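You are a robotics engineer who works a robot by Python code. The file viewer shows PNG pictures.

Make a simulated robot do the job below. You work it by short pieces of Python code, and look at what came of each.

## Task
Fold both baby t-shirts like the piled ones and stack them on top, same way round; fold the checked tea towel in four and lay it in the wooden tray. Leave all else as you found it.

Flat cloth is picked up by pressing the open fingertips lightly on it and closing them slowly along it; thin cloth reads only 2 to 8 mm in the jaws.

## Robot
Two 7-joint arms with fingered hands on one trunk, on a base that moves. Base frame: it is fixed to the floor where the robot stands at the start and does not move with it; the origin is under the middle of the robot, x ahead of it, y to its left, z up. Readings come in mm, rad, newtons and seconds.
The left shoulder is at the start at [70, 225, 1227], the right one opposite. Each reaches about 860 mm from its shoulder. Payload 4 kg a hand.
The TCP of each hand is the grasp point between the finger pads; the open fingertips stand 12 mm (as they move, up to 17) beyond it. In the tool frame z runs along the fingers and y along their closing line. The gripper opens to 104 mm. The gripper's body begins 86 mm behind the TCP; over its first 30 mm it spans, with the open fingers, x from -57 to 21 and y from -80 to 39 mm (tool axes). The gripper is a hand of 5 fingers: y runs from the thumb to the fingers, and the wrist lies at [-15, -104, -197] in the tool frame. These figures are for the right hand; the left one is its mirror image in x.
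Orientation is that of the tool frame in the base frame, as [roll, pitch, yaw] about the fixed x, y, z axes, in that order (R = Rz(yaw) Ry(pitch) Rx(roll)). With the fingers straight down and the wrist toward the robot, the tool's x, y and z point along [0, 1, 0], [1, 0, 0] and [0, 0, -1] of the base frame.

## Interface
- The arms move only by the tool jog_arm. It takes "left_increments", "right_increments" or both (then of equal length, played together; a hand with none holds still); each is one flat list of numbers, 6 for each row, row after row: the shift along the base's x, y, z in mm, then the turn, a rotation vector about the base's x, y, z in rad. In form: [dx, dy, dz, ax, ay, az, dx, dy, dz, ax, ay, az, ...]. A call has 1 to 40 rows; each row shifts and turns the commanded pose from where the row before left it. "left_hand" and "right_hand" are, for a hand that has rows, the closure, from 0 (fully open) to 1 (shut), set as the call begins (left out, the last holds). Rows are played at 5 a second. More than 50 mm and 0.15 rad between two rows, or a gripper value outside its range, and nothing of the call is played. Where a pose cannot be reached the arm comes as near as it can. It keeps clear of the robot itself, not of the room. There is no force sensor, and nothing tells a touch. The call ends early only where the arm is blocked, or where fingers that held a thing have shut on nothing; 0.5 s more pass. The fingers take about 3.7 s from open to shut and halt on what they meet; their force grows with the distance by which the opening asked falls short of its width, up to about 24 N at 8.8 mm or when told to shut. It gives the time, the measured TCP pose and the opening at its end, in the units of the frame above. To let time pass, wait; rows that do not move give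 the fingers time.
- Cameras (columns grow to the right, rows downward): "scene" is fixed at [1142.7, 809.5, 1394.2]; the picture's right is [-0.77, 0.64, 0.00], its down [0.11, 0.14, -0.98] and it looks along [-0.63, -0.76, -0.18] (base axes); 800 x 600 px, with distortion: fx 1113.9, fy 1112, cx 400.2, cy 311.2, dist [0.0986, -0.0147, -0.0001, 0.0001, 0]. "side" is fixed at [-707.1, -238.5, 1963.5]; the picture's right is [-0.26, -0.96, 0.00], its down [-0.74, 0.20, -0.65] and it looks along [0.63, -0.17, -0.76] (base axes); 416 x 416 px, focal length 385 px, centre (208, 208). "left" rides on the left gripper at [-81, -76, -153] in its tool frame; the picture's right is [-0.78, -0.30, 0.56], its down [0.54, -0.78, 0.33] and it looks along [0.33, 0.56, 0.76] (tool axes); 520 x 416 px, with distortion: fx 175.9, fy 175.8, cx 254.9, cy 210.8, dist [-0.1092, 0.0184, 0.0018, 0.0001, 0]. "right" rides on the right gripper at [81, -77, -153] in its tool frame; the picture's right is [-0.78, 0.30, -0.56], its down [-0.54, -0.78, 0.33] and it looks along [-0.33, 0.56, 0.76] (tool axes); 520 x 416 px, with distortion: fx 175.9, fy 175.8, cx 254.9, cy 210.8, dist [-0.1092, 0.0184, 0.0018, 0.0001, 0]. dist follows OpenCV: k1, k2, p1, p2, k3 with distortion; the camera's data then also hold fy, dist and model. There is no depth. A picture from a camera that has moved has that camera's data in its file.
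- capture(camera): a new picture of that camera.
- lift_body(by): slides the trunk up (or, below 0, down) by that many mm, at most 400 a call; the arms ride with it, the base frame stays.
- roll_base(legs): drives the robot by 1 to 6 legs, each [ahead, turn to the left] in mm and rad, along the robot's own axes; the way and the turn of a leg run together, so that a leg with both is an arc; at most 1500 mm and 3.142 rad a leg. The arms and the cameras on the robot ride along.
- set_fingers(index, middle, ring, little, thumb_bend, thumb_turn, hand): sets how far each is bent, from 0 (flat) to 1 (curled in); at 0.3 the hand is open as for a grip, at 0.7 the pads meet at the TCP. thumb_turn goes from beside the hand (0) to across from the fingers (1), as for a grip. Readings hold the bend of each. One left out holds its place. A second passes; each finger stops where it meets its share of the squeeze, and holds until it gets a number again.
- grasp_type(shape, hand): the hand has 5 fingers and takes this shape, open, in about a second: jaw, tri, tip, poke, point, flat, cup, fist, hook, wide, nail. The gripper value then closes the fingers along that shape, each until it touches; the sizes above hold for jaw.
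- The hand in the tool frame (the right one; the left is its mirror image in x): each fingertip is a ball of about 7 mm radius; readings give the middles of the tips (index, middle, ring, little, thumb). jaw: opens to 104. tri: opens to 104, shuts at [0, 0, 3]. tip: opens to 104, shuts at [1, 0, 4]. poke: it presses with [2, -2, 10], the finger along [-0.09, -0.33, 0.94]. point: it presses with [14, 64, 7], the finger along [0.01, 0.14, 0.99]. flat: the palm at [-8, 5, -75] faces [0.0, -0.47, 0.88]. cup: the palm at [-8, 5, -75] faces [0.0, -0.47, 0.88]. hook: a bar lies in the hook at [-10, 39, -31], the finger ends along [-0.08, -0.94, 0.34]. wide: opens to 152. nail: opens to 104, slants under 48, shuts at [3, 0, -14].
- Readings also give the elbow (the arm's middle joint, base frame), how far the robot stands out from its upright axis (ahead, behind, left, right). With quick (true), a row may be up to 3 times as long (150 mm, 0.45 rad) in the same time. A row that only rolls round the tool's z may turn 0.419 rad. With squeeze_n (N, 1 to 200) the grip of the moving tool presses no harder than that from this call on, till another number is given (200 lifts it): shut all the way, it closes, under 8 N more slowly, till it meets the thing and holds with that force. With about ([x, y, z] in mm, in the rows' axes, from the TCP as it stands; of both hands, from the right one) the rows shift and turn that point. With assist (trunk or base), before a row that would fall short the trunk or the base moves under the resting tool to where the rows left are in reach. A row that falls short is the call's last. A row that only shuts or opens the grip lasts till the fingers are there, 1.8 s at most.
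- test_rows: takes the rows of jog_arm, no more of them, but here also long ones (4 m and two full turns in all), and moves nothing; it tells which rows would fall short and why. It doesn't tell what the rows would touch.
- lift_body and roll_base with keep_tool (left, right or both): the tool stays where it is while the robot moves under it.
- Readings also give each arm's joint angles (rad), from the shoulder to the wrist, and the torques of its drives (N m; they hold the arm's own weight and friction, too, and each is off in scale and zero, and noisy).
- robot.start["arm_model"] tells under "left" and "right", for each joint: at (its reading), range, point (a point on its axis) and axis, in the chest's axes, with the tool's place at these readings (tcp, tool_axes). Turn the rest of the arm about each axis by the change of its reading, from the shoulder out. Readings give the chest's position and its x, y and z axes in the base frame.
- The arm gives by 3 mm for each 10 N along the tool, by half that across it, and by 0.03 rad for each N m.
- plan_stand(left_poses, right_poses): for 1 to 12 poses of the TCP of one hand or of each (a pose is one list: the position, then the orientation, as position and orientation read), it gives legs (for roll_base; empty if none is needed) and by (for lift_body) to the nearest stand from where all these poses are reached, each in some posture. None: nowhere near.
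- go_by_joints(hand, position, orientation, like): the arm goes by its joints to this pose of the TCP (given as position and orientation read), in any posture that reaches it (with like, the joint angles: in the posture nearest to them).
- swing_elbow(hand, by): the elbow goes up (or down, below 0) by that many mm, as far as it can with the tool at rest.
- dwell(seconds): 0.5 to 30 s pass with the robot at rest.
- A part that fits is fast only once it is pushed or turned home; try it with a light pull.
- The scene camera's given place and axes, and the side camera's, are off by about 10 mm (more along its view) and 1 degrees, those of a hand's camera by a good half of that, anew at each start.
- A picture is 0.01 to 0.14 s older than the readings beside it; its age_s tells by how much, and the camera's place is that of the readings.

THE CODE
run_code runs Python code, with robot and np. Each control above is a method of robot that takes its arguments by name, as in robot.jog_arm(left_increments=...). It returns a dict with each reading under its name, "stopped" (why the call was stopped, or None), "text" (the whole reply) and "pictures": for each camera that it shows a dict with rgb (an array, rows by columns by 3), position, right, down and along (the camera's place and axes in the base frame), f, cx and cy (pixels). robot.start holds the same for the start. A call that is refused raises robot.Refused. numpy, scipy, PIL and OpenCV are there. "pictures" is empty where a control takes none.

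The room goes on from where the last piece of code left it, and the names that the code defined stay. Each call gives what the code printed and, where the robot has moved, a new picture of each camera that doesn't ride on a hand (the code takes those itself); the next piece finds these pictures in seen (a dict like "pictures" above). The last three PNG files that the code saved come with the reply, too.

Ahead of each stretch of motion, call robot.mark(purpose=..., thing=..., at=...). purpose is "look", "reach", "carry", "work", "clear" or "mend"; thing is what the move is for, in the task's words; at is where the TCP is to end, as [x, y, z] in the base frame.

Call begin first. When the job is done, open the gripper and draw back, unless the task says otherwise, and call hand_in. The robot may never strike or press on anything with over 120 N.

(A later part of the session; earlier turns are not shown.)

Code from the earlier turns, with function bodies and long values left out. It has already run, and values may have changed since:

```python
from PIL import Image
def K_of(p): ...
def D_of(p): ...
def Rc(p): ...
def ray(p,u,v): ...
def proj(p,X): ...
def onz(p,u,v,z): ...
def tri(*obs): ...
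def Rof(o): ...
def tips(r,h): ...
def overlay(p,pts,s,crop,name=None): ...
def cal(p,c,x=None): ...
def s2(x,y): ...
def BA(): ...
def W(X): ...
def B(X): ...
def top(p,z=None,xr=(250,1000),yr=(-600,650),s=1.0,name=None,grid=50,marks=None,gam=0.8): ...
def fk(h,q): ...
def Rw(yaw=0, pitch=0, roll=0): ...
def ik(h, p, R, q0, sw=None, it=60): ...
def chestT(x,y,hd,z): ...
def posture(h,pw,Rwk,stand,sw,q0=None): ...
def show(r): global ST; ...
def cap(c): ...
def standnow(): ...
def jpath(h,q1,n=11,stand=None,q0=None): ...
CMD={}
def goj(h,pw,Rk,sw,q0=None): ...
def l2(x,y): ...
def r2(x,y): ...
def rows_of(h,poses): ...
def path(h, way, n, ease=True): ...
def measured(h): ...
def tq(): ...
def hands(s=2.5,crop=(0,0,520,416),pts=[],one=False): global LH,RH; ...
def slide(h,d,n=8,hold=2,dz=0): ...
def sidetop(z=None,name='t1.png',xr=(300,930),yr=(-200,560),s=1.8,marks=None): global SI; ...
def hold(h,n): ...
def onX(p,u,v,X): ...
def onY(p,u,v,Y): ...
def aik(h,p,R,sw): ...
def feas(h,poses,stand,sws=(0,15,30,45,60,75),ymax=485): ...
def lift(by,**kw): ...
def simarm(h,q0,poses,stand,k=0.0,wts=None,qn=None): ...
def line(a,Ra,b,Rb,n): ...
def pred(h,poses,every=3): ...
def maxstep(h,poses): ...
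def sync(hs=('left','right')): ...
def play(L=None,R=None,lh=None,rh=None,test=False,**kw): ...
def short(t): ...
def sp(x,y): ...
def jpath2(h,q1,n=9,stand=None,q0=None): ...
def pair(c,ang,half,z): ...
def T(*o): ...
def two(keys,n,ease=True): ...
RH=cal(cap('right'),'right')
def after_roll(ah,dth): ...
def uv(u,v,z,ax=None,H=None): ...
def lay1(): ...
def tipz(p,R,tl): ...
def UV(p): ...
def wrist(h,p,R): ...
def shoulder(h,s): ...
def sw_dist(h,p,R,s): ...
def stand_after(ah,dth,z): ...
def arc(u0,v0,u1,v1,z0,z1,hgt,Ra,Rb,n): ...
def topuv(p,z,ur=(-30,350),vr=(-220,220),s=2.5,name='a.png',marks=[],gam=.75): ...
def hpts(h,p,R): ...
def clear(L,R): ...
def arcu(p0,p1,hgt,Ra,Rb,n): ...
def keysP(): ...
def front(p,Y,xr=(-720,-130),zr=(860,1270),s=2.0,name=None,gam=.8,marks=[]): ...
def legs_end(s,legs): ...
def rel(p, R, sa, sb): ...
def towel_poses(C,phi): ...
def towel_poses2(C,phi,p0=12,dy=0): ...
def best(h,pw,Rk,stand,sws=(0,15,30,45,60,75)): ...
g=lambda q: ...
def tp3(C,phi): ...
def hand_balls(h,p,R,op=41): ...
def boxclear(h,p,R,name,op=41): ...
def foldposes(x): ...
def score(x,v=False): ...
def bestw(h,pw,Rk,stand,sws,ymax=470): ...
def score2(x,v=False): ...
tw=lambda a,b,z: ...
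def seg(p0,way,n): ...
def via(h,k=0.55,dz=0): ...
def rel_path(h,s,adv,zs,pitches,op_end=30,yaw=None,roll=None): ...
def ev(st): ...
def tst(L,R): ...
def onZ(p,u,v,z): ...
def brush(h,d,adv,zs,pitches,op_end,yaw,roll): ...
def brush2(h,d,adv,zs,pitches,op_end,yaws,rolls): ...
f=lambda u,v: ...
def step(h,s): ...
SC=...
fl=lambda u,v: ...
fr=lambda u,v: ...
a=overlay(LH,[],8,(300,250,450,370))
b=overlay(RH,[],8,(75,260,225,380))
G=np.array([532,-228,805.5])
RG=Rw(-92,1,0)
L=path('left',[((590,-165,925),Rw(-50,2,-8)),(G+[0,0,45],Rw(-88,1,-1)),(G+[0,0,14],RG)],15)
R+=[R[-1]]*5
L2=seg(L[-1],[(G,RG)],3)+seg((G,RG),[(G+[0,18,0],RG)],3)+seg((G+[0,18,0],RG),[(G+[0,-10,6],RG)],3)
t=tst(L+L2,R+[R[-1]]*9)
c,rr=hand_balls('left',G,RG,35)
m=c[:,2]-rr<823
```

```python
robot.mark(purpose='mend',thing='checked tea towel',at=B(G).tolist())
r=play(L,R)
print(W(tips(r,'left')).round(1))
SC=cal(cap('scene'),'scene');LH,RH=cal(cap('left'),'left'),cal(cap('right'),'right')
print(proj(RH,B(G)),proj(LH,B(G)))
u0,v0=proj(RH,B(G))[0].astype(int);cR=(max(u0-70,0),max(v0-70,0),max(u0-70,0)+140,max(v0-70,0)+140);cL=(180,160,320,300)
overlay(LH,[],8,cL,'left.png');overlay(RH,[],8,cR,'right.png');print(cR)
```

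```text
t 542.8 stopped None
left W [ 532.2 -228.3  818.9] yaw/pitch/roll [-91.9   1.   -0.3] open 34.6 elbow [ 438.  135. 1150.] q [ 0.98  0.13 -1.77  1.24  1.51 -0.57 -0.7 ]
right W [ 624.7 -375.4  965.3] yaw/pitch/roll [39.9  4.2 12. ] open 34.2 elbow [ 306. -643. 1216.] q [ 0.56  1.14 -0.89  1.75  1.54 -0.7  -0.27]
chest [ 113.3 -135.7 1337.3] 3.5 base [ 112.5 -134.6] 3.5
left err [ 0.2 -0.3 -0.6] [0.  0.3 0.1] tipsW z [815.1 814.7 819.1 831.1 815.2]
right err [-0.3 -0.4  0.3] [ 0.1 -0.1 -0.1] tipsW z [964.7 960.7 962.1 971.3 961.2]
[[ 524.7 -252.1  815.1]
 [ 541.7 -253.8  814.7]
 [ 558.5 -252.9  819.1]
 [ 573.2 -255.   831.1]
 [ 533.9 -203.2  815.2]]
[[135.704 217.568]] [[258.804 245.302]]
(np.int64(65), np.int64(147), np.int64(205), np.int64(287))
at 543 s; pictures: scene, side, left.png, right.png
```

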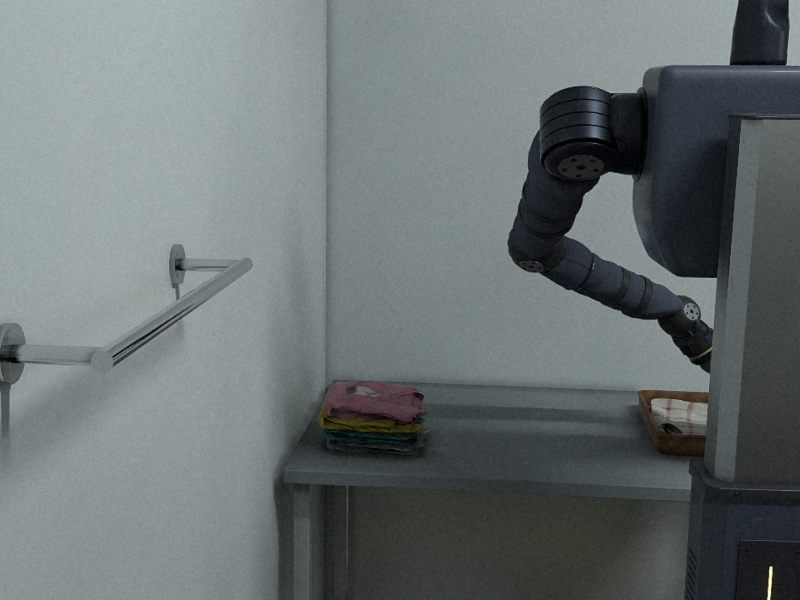

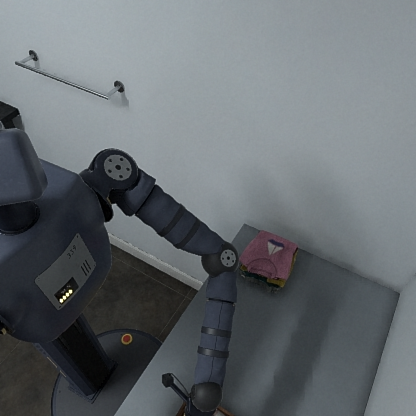

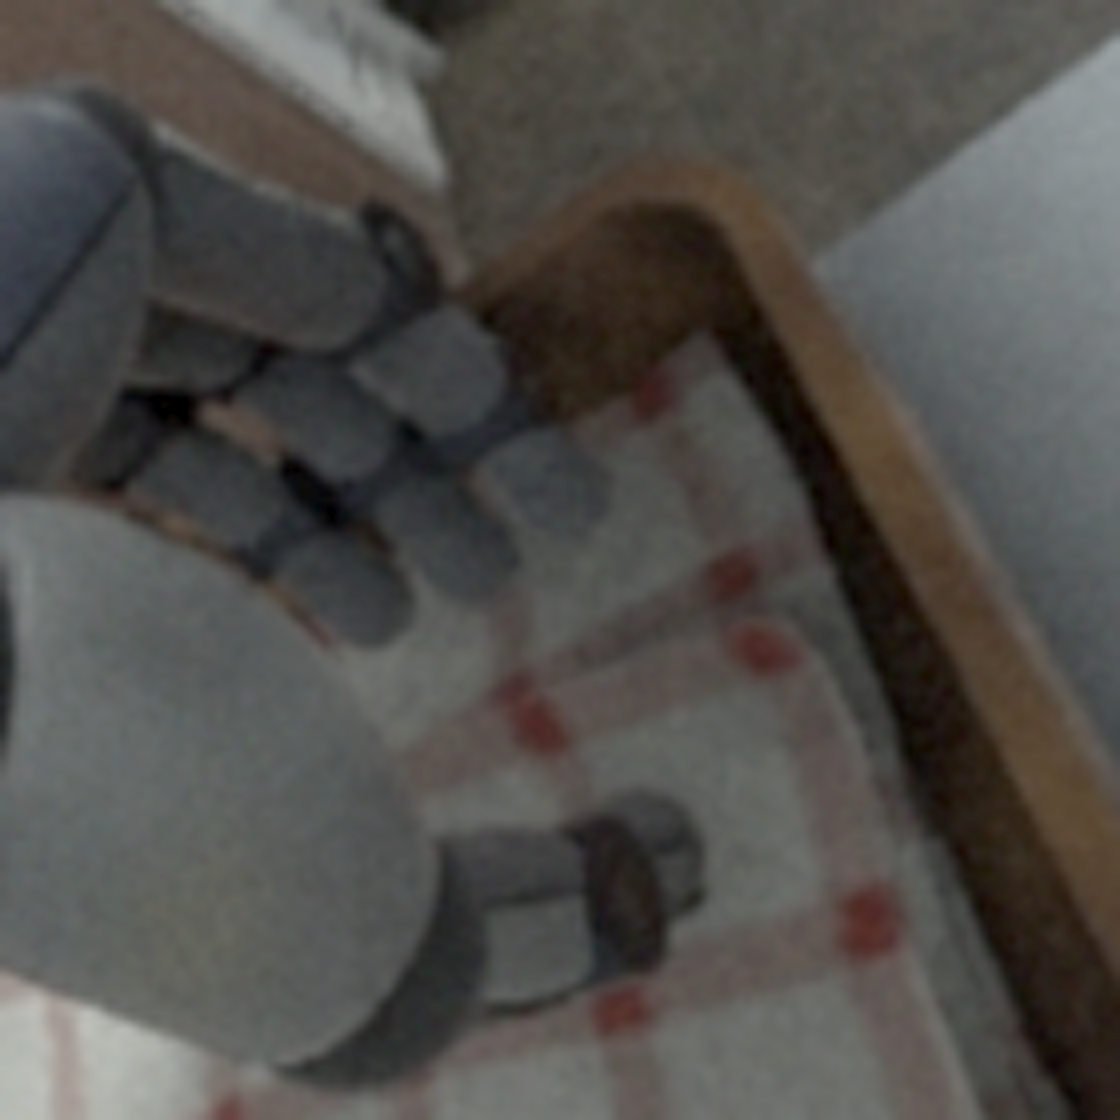

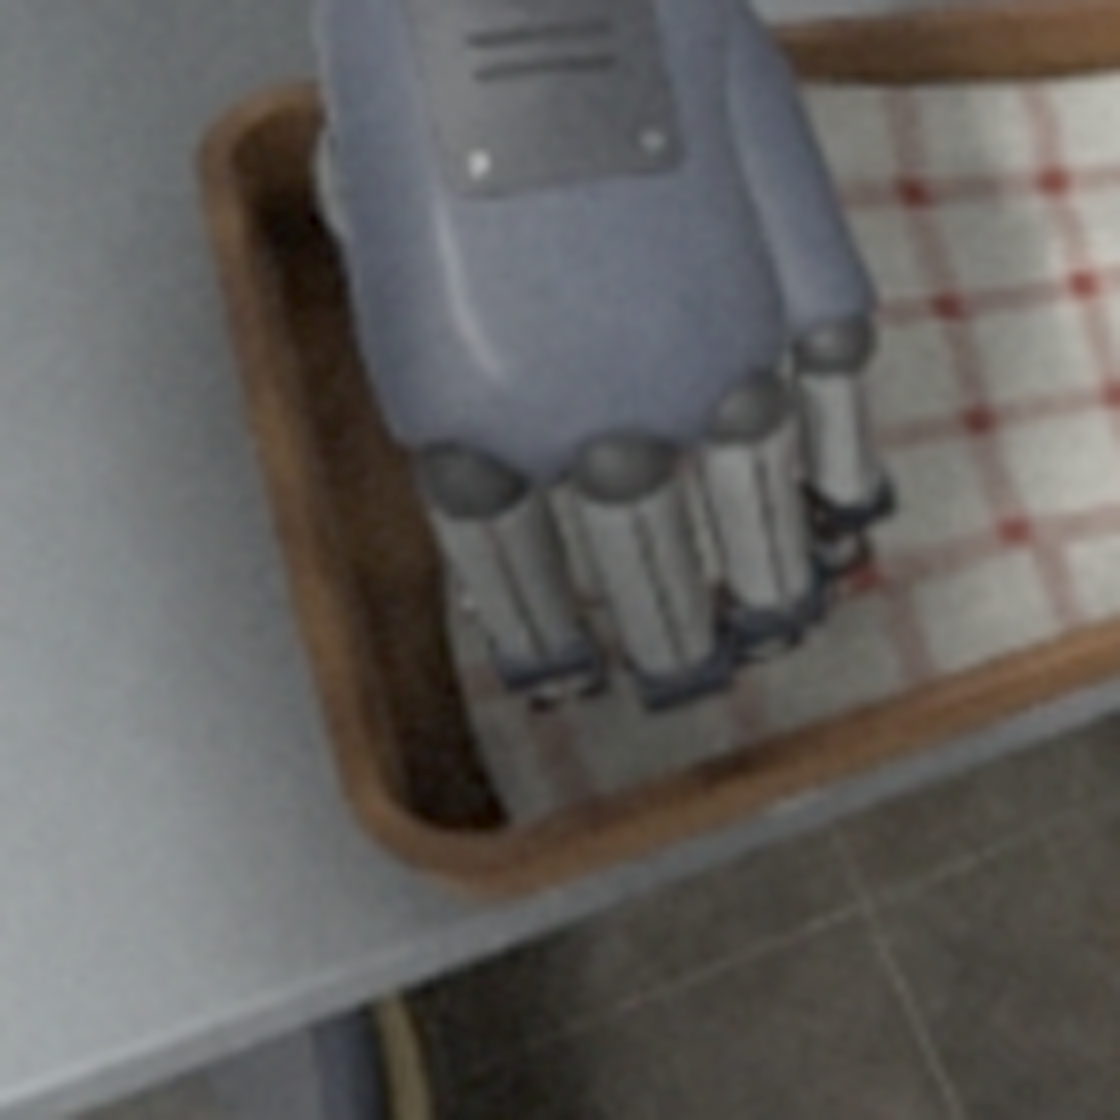

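```python
cl0=np.array([658.1,-115.2,970.4])+Rw(-10,.2,-14.1)@np.array([-81,-76,-153.]);cr0=np.array([657.4,-259.2,971.5])+Rw(9.7,.1,14.2)@np.array([81,-77,-153.])
def cross(P0,uv):
    o,d=ray(LH,180+uv[0]/8-.5,160+uv[1]/8-.5);o=W(o);d=W(d);d/=np.linalg.norm(d)
    A=np.zeros((3,3));b=np.zeros(3)
    for oo,dd_ in((o,d),(cl0,P0-cl0),(cr0,P0-cr0)):
        dd_=dd_/np.linalg.norm(dd_);M=np.eye(3)-np.outer(dd_,dd_);A+=M;b+=M@oo
    X=np.linalg.solve(A,b);return X.round(1),round(float(np.linalg.norm(np.cross(X-o,d))),1)
for nm,P0,uv_ in [('outer hem c1',(514.2,-226.3,796),(762,649)),('outer r5 c1',(551.9,-236.3,795.1),(540,728)),('outer hem c2',(518.8,-190.4,787),(868,922)),('outer r5 c2',(558.1,-198.4,786.4),(622,1010)),('inner hem c2',(516.4,-242.2,787.2),(733,577)),('inner hem c1',(518.5,-279.7,784.7),(655,397))]:
    print(nm,cross(np.array(P0),uv_))
```

```text
outer hem c1 (array([ 515. , -225.7,  799.6]), 0.5)
outer r5 c1 (array([ 552.3, -235.6,  797. ]), 0.9)
outer hem c2 (array([ 519.8, -190.2,  791.9]), 0.5)
outer r5 c2 (array([ 558.6, -197.4,  789.1]), 1.9)
inner hem c2 (array([ 517.4, -241.3,  791.8]), 0.6)
inner hem c1 (array([ 519. , -279.1,  786.7]), 0.4)
at 543 s; pictures: none, as the robot has not moved
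```

```python
G=np.array([532,-227,803.]);RG=Rw(-92,3.5,0)
L=path('left',[(G,RG)],4)
robot.mark(purpose='mend',thing='checked tea towel',at=B(G).tolist())
r=play(L,None)
print(W(tips(r,'left')).round(1))
LH,RH=cal(cap('left'),'left'),cal(cap('right'),'right')
overlay(LH,[],8,cL,'left.png')
cR=(65,147,205,287);overlay(RH,[],8,cR,'right.png');
```

```text
t 544.0 stopped None
left W [ 532.1 -227.6  803.2] yaw/pitch/roll [-91.9   3.5   0. ] open 34.6 elbow [ 427.  136. 1134.] q [ 0.92  0.14 -1.73  1.19  1.57 -0.55 -0.83]
right W [ 624.6 -375.3  965.3] yaw/pitch/roll [39.9  4.2 12. ] open 34.2 elbow [ 306. -643. 1216.] q [ 0.56  1.14 -0.89  1.75  1.54 -0.7  -0.27]
chest [ 113.2 -135.5 1337.2] 3.5 base [ 112.5 -134.6] 3.5
left err [ 0.1 -0.6  0.2] [ 0.  -0.   0.1] tipsW z [800.4 800.1 804.5 816.7 798.4]
right err [-0.4 -0.3  0.3] [ 0.1 -0.1 -0.1] tipsW z [964.7 960.7 962.1 971.3 961.2]
[[ 524.6 -251.6  800.4]
 [ 541.6 -253.2  800.1]
 [ 558.4 -252.1  804.5]
 [ 573.  -253.8  816.7]
 [ 533.8 -202.7  798.4]]
at 544 s; pictures: scene, side, left.png, right.png
```

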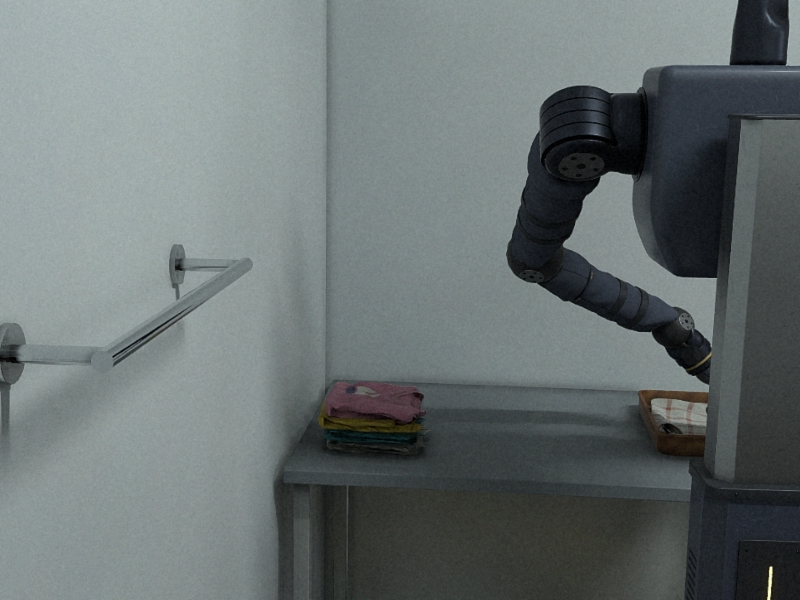

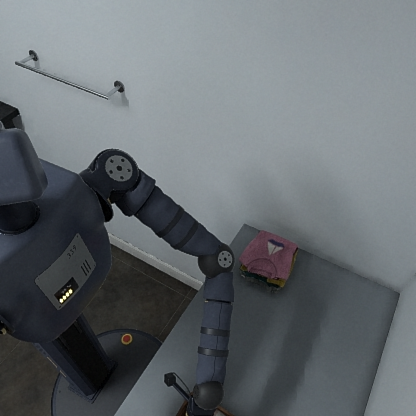

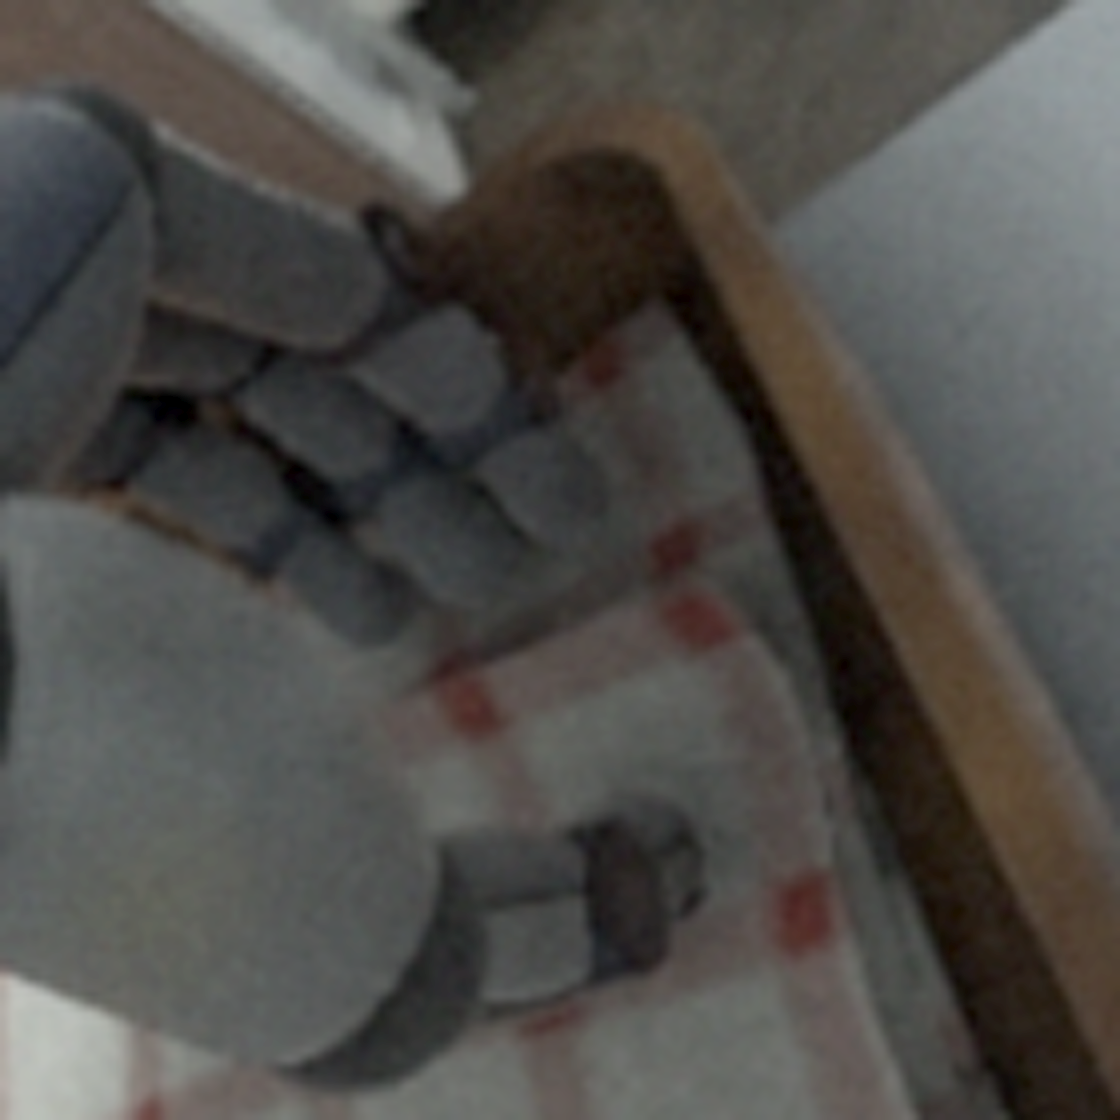

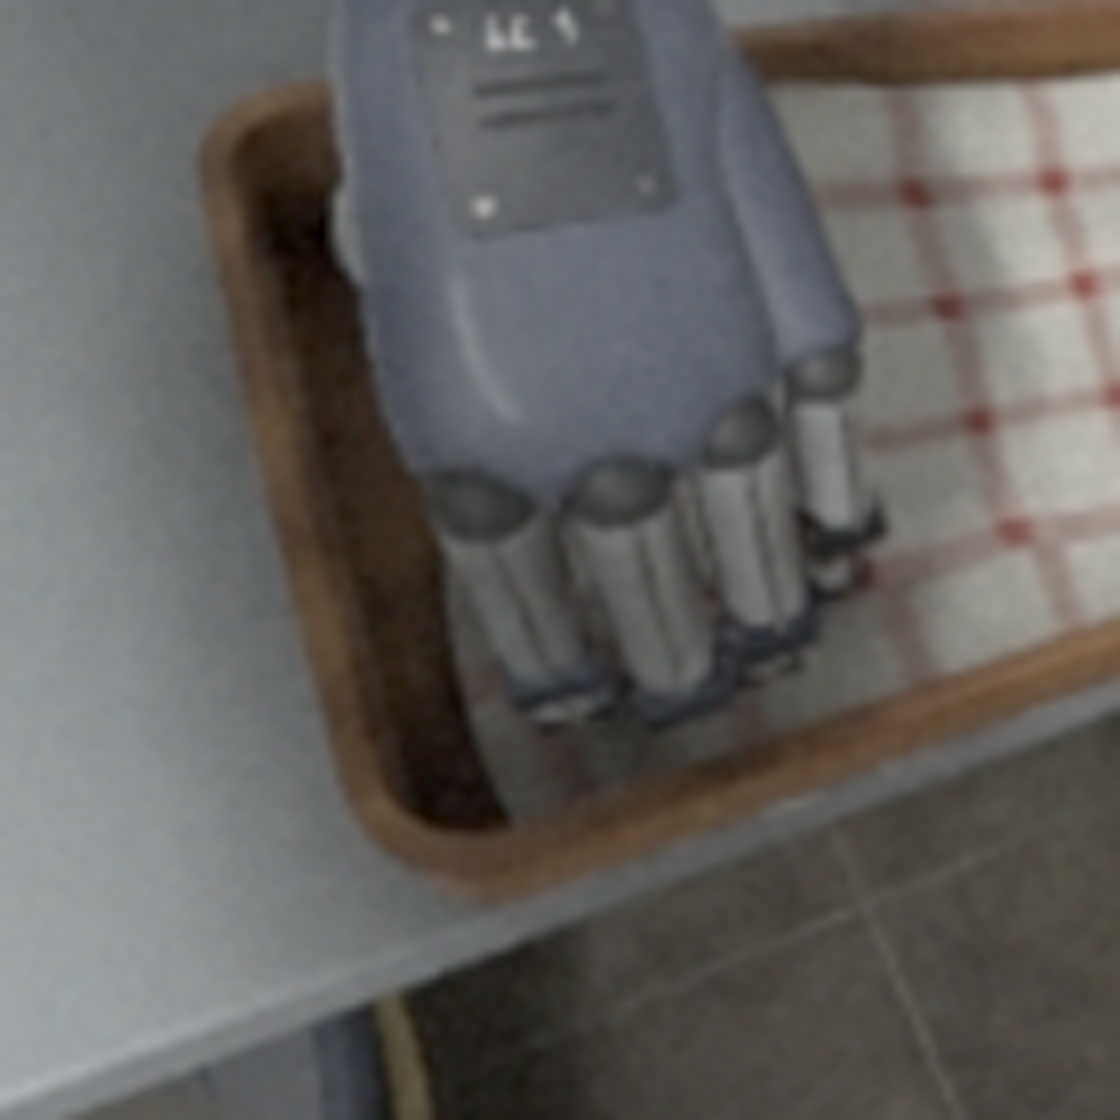

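```python
for nm,P0,uv_ in [('outer hem c1',(514.2,-226.3,796),(698,617)),('outer r5 c1',(551.9,-236.3,795.1),(470,706)),('outer hem c2',(518.8,-190.4,787),(803,913)),('outer r5 c2',(558.1,-198.4,786.4),(550,1018)),('inner hem c2',(516.4,-242.2,787.2),(677,547)),('inner hem c1',(518.5,-279.7,784.7),(601,362))]:
    print(nm,cross(np.array(P0),uv_))
print(ST['left_joint torques'])
```

```text
outer hem c1 (array([ 515. , -225.8,  799.6]), 0.4)
outer r5 c1 (array([ 552.3, -235.7,  797.3]), 0.8)
outer hem c2 (array([ 519.8, -190.2,  791.8]), 0.5)
outer r5 c2 (array([ 558.8, -197.1,  788.4]), 2.7)
inner hem c2 (array([ 517.3, -241.4,  791.6]), 0.4)
inner hem c1 (array([ 519.1, -278.8,  788.4]), 0.2)
[11.87, -3.03, 6.8, 3.92, 0.35, 0.86, -0.08]
at 544 s; pictures: none, as the robot has not moved
```

```python
th=np.array([533.7,-202.5,796.6])
def at_thumb(th,op,pt): 
    R_=Rw(-92,pt,0);return (th-R_@np.array([0,-(7+op/2),3.]),R_)
L=[at_thumb(th,34.6,5)]*1
robot.mark(purpose='mend',thing='checked tea towel',at=B(at_thumb(th,0,12)[0]).tolist())
L=[at_thumb(th,op,pt) for op,pt in ((32,5.2),(27,6),(22,6.8),(16.5,8),(11,9.5),(6,11),(2,12),(2,12),(2,12))]
L+=[at_thumb(th+[0,-k*.5,k],2,12) for k in (3,8)]
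print([x[0].round(1).tolist() for x in L[:2]])
r=play(L,None,lh=1)
print(r['left_fingertips'])
LH,RH=cal(cap('left'),'left'),cal(cap('right'),'right')
overlay(LH,[],7,(170,150,350,320),'left.png');overlay(RH,[],8,cR,'right.png');
```

```text
[[532.9, -225.1, 801.7], [533.0, -222.6, 801.7]]
t 546.6 stopped None
left W [ 533.8 -214.1  808.7] yaw/pitch/roll [-91.8  11.8  -0.2] open 0.0 elbow [ 405.  164. 1116.] q [ 0.83  0.23 -1.6   1.21  1.77 -0.55 -1.14]
right W [ 624.4 -375.3  965.4] yaw/pitch/roll [39.9  4.2 12. ] open 34.2 elbow [ 306. -643. 1215.] q [ 0.56  1.14 -0.89  1.75  1.54 -0.7  -0.26]
chest [ 113.1 -135.6 1336.6] 3.5 base [ 112.5 -134.6] 3.5
left err [ 0.4 -0.4 -0.5] [0.2 0.2 0.2] tipsW z [805.8 804.3 808.8 820.6 804.2]
right err [-0.6 -0.3  0.4] [ 0.1 -0.1 -0.1] tipsW z [964.8 960.8 962.2 971.4 961.3]
[[-6.0, 4.4, 3.9], [10.5, 0.9, 4.7], [28.0, 0.1, -0.2], [43.1, 1.9, -11.9], [2.3, -6.1, 3.3]]
at 547 s; pictures: scene, side, left.png, right.png
```

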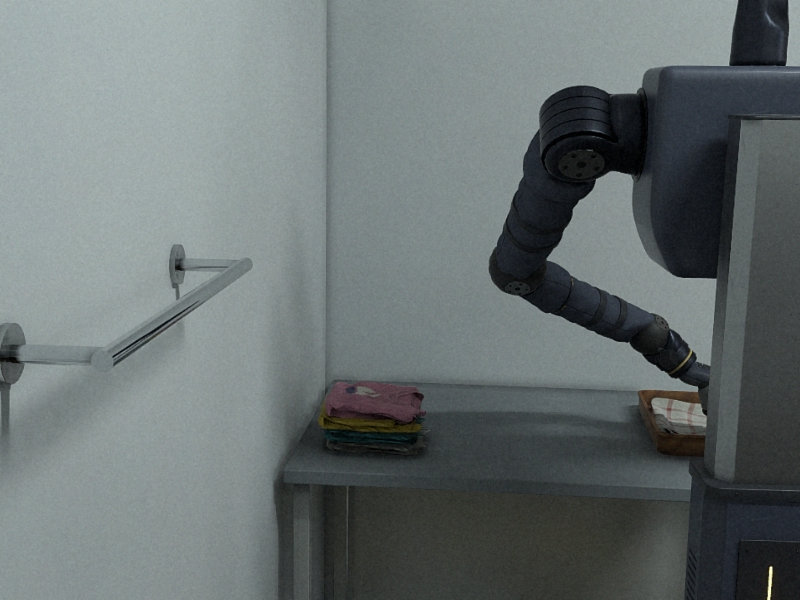

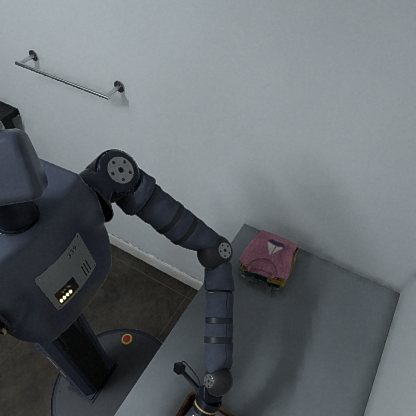

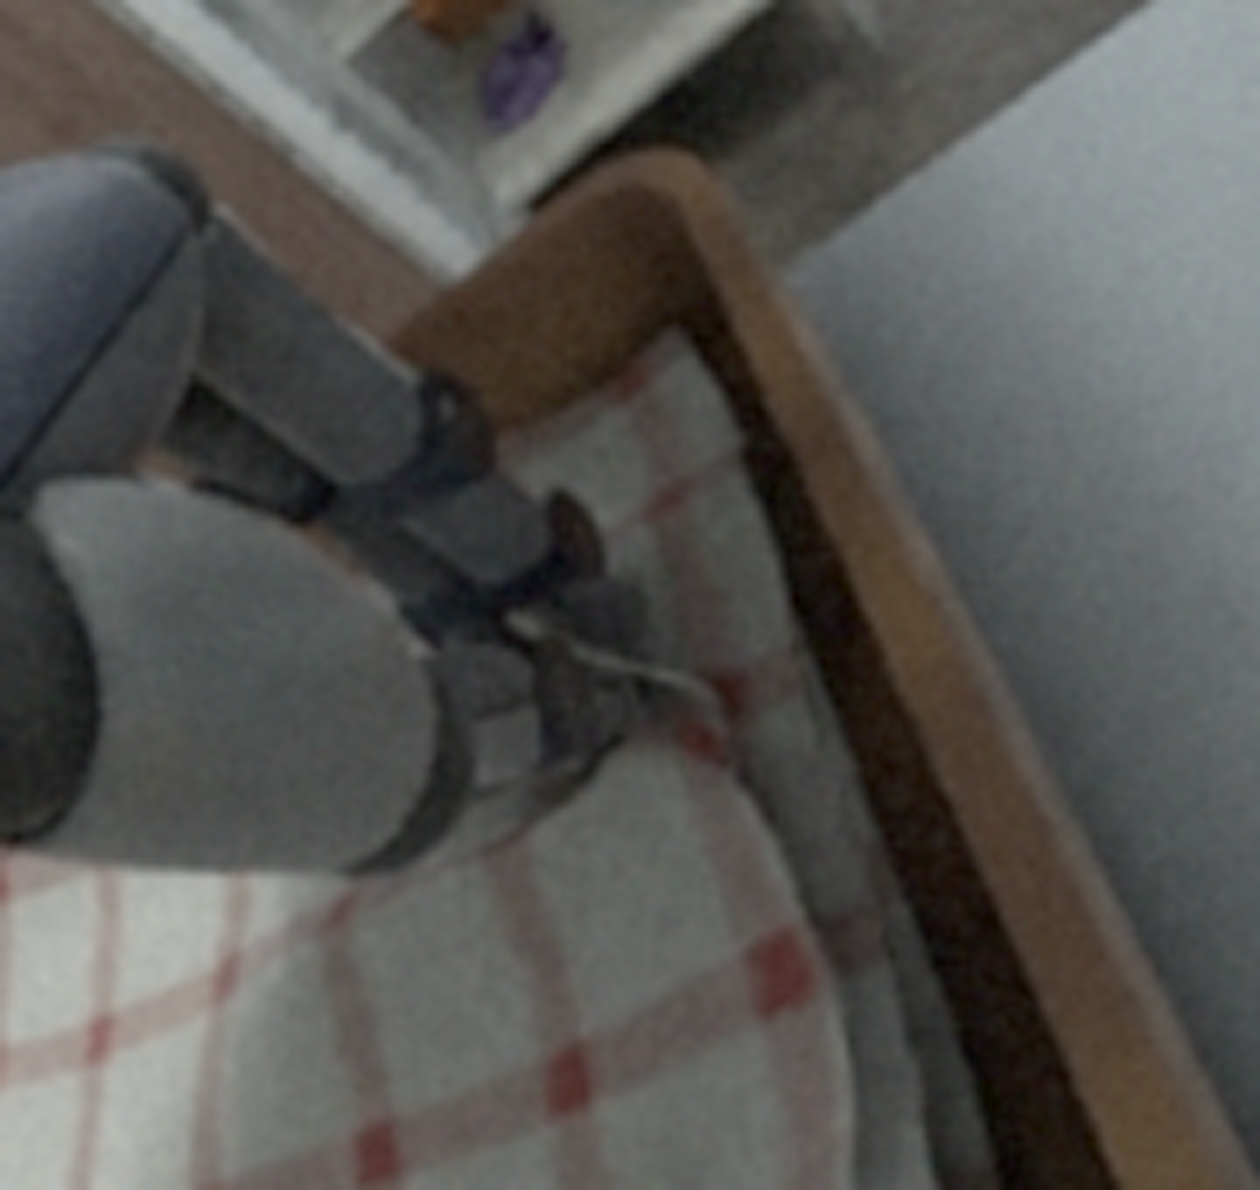

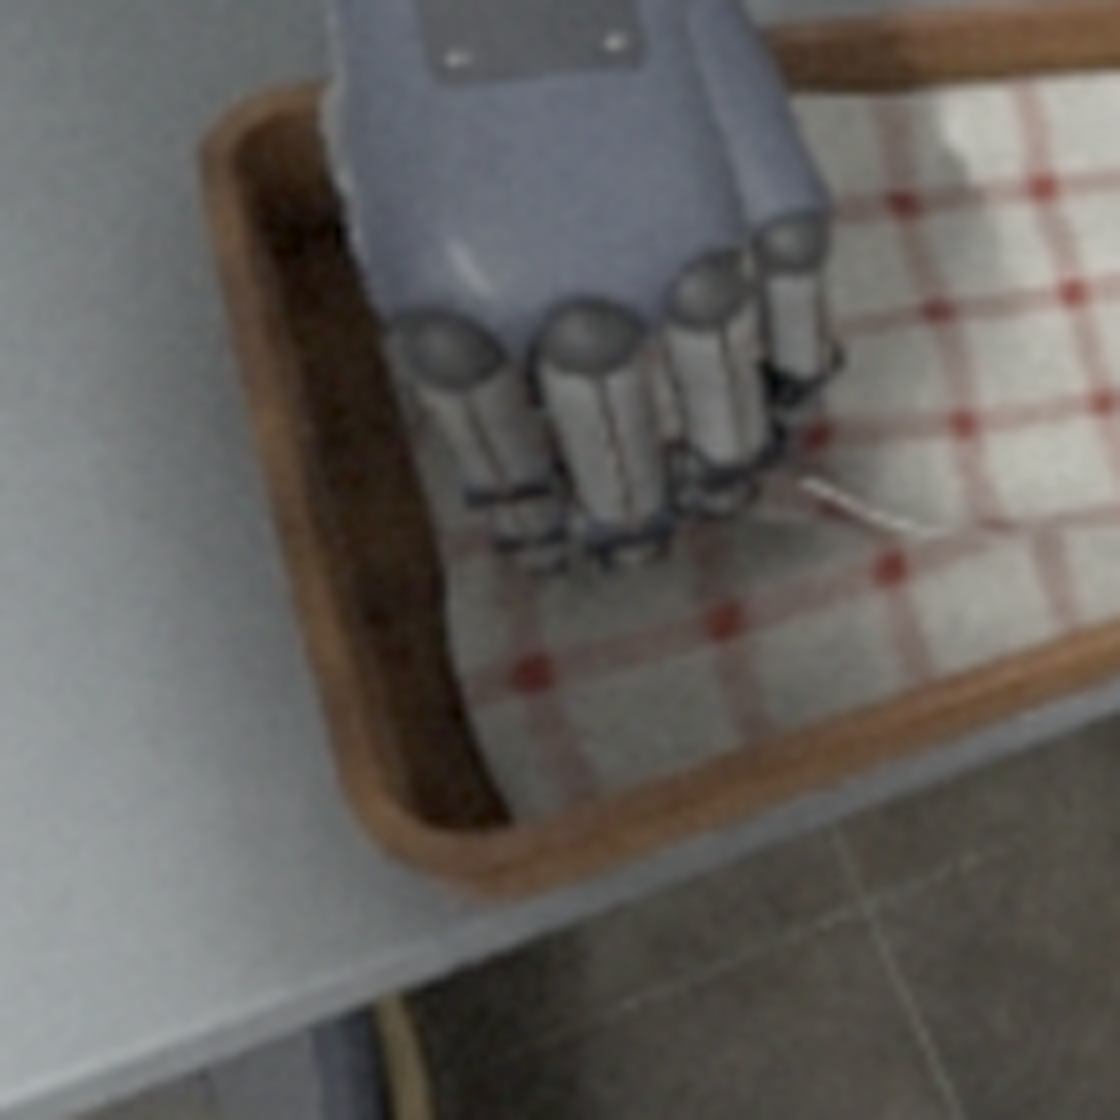

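```python
print(onZ(LH,170+700/7-.5,150+738/7-.5,801),onZ(LH,170+782/7-.5,150+972/7-.5,795))
L=[at_thumb(th+[-dx,-k,z],2,pt) for k,z,dx,pt in ((9,7.5,.5,11),(15,7,1,10),(21,6,1.5,9),(26,5,2,8),(28,4.5,2,8))]
c,rr=hand_balls('left',*L[-1],12);m=c[:,2]-rr<823;print((c[m,1]-rr[m]).min())
robot.mark(purpose='mend',thing='checked tea towel',at=B(L[-1][0]).tolist())
r=play(L,None)
LH,RH=cal(cap('left'),'left'),cal(cap('right'),'right')
overlay(LH,[],4,(170,150,470,416),'left.png');overlay(RH,[],6,(65,127,285,307),'right.png')
SC=cal(cap('scene'),'scene');overlay(SC,[],12,(635,380,715,460),'scene.png');
```

```text
[ 522.2 -195.7  801. ] [ 523.8 -164.6  795. ]
-276.7452591667622
t 548.0 stopped None
left W [ 531.7 -239.3  805.3] yaw/pitch/roll [-92.    8.2   0.2] open 0.0 elbow [ 418.  137. 1124.] q [ 0.87  0.14 -1.68  1.17  1.66 -0.52 -0.97]
right W [ 624.6 -375.3  965.3] yaw/pitch/roll [39.9  4.2 12. ] open 34.2 elbow [ 306. -643. 1215.] q [ 0.56  1.14 -0.89  1.75  1.54 -0.7  -0.26]
chest [ 113.2 -135.6 1336.6] 3.5 base [ 112.5 -134.6] 3.5
left err [ 0.2 -1.3  0.1] [-0.2 -0.2  0. ] tipsW z [801.5 800.8 805.6 817.5 801.2]
right err [-0.4 -0.3  0.3] [ 0.1 -0.1 -0.1] tipsW z [964.7 960.7 962.1 971.3 961.2]
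at 548 s; pictures: scene, side, left.png, right.png, scene.png
```

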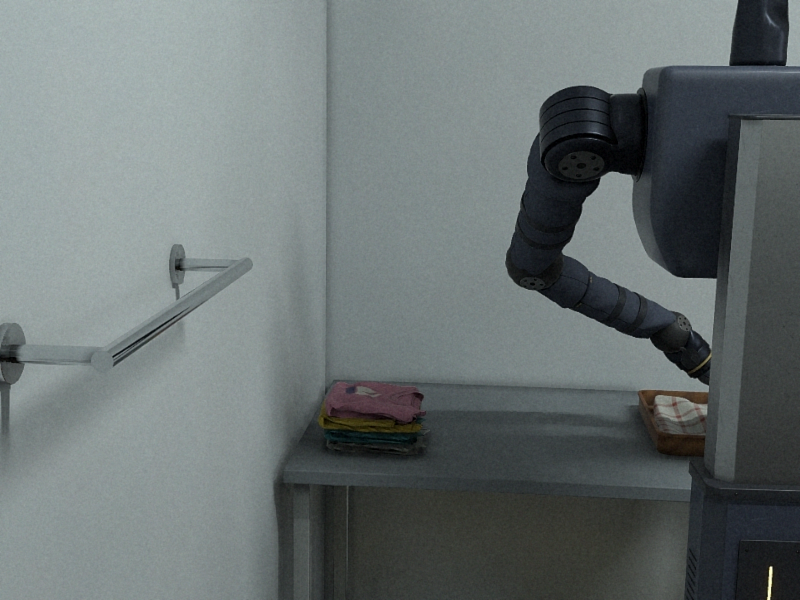

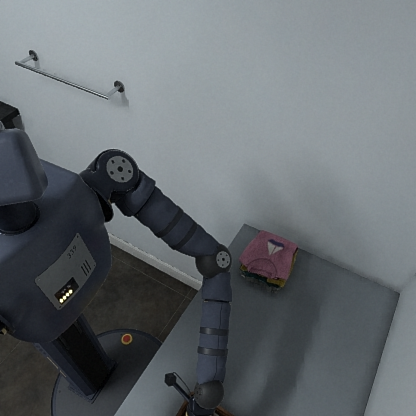

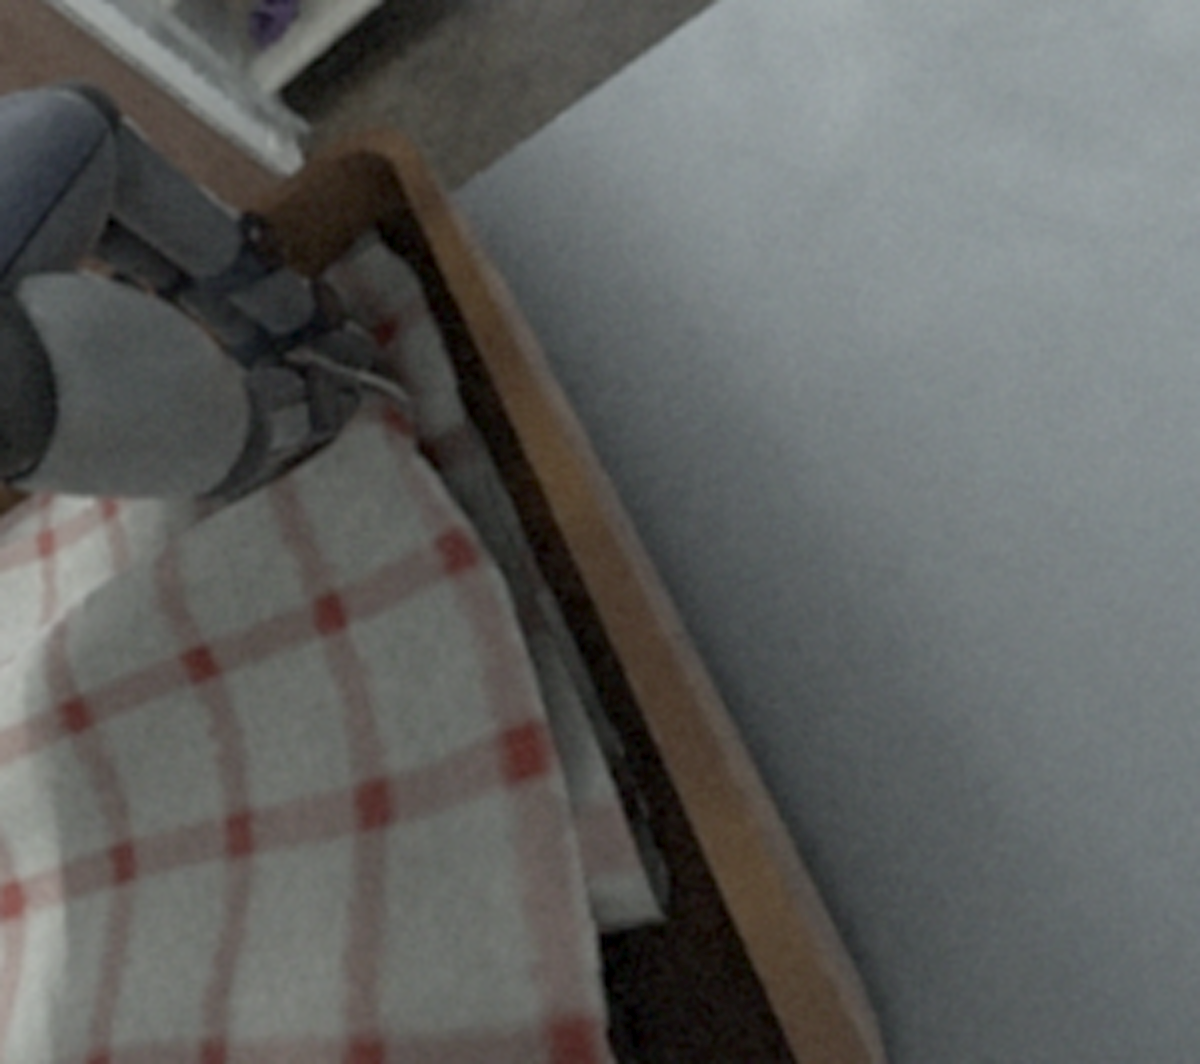

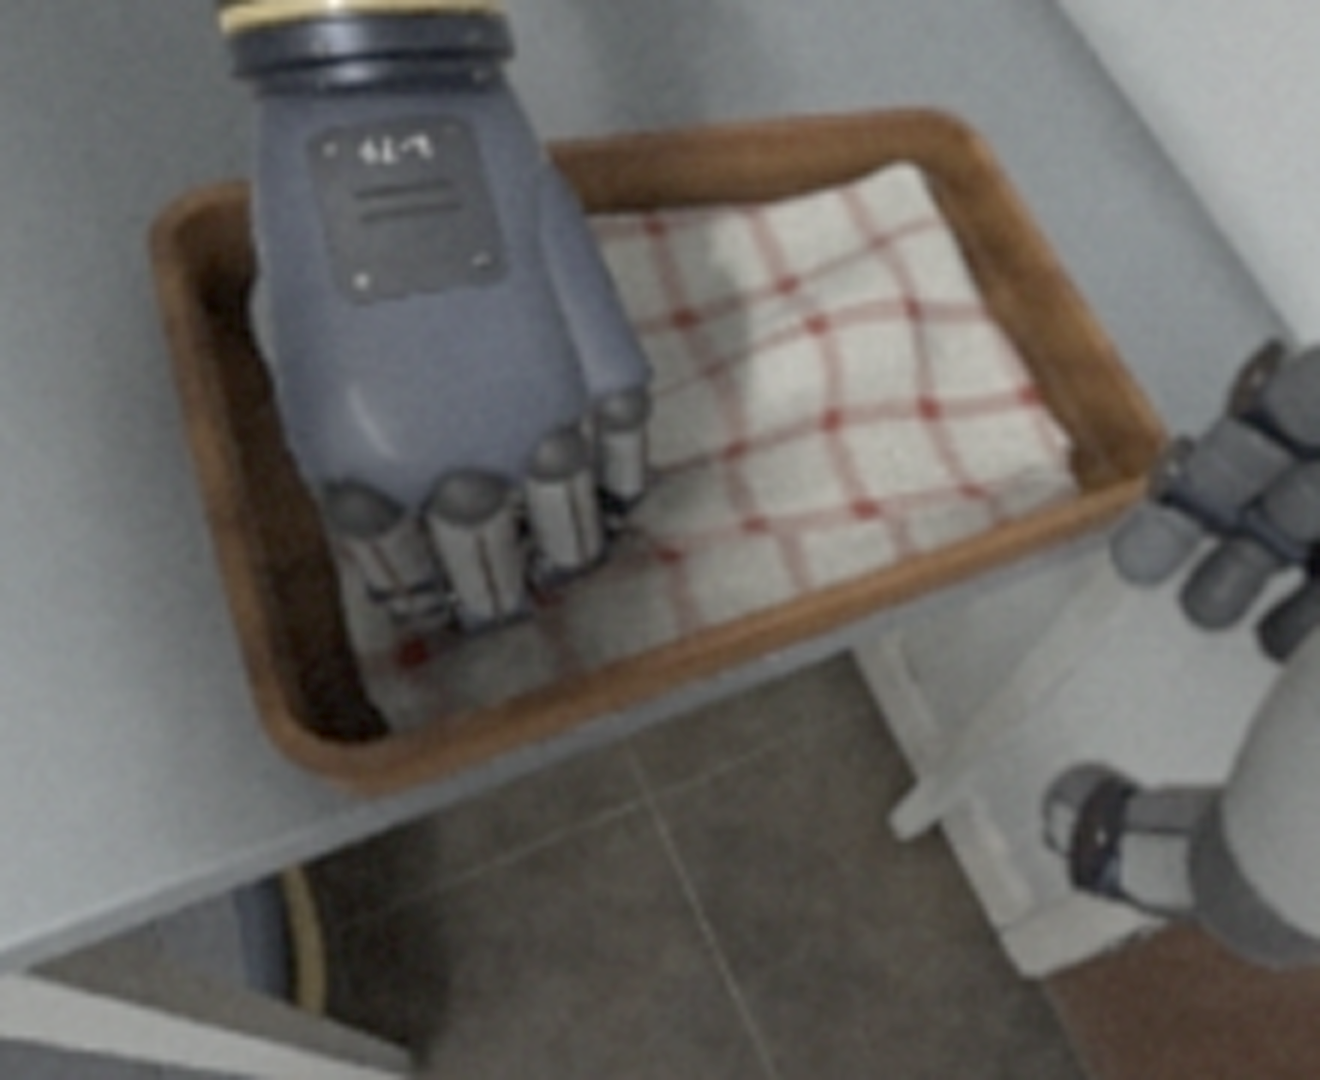

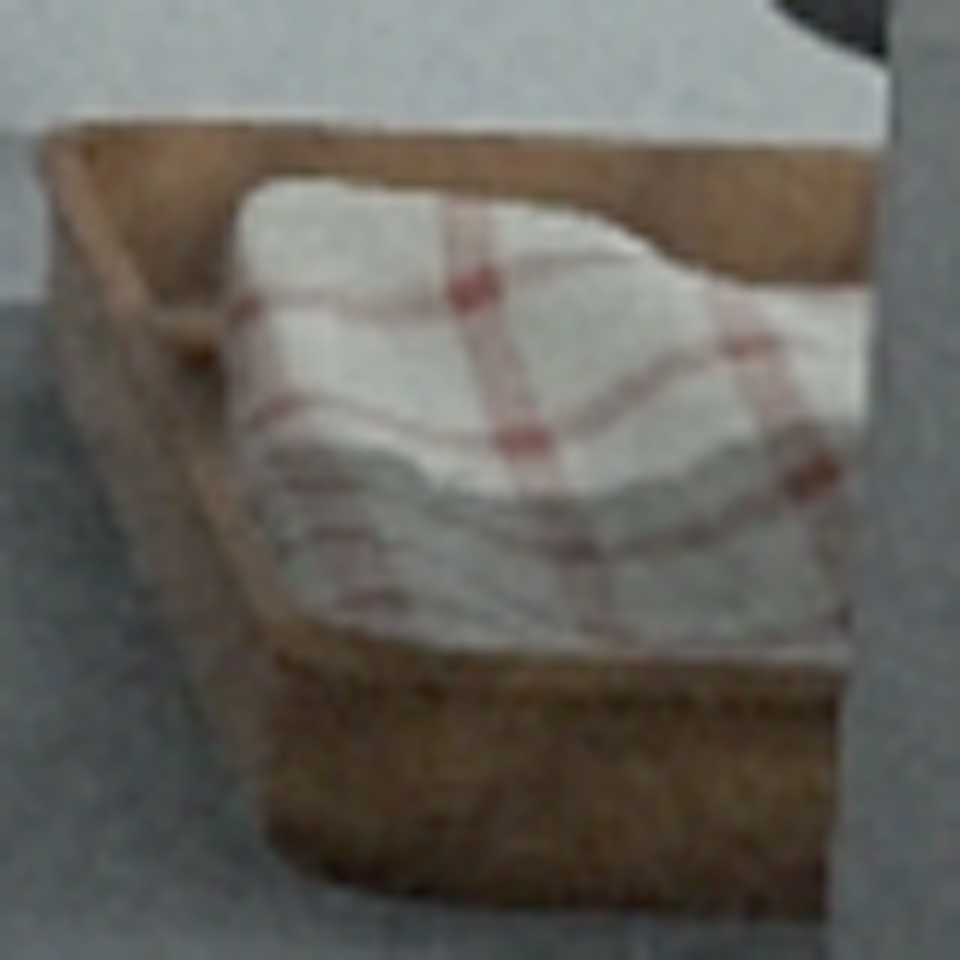

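```python
L=[at_thumb(th+[dx,-k,z],2,8) for k,z,dx in ((27,4.5,2),(25.5,4.5,6),(25,4.5,8))]
robot.mark(purpose='mend',thing='checked tea towel',at=B(L[-1][0]).tolist())
r=play(L,None)
LH,RH=cal(cap('left'),'left'),cal(cap('right'),'right')
overlay(LH,[],4,(120,150,420,416),'left.png');overlay(RH,[],6,(65,127,285,307),'right.png')
SC=cal(cap('scene'),'scene');overlay(SC,[],12,(635,380,715,460),'scene.png');
```

```text
t 549.2 stopped None
left W [ 541.8 -236.3  805.1] yaw/pitch/roll [-91.9   8.2   0.2] open 0.0 elbow [ 417.  134. 1122.] q [ 0.87  0.14 -1.65  1.13  1.7  -0.55 -1.03]
right W [ 624.5 -375.2  965.3] yaw/pitch/roll [39.9  4.2 12. ] open 34.2 elbow [ 306. -643. 1215.] q [ 0.56  1.14 -0.89  1.75  1.54 -0.7  -0.26]
chest [ 113.1 -135.5 1336.6] 3.5 base [ 112.5 -134.6] 3.5
left err [ 0.4 -1.3 -0.1] [-0.2 -0.2  0.1] tipsW z [801.3 800.6 805.4 817.3 801. ]
right err [-0.5 -0.2  0.3] [ 0.1 -0.1 -0.1] tipsW z [964.7 960.7 962.1 971.3 961.2]
at 549 s; pictures: scene, side, left.png, right.png, scene.png
```

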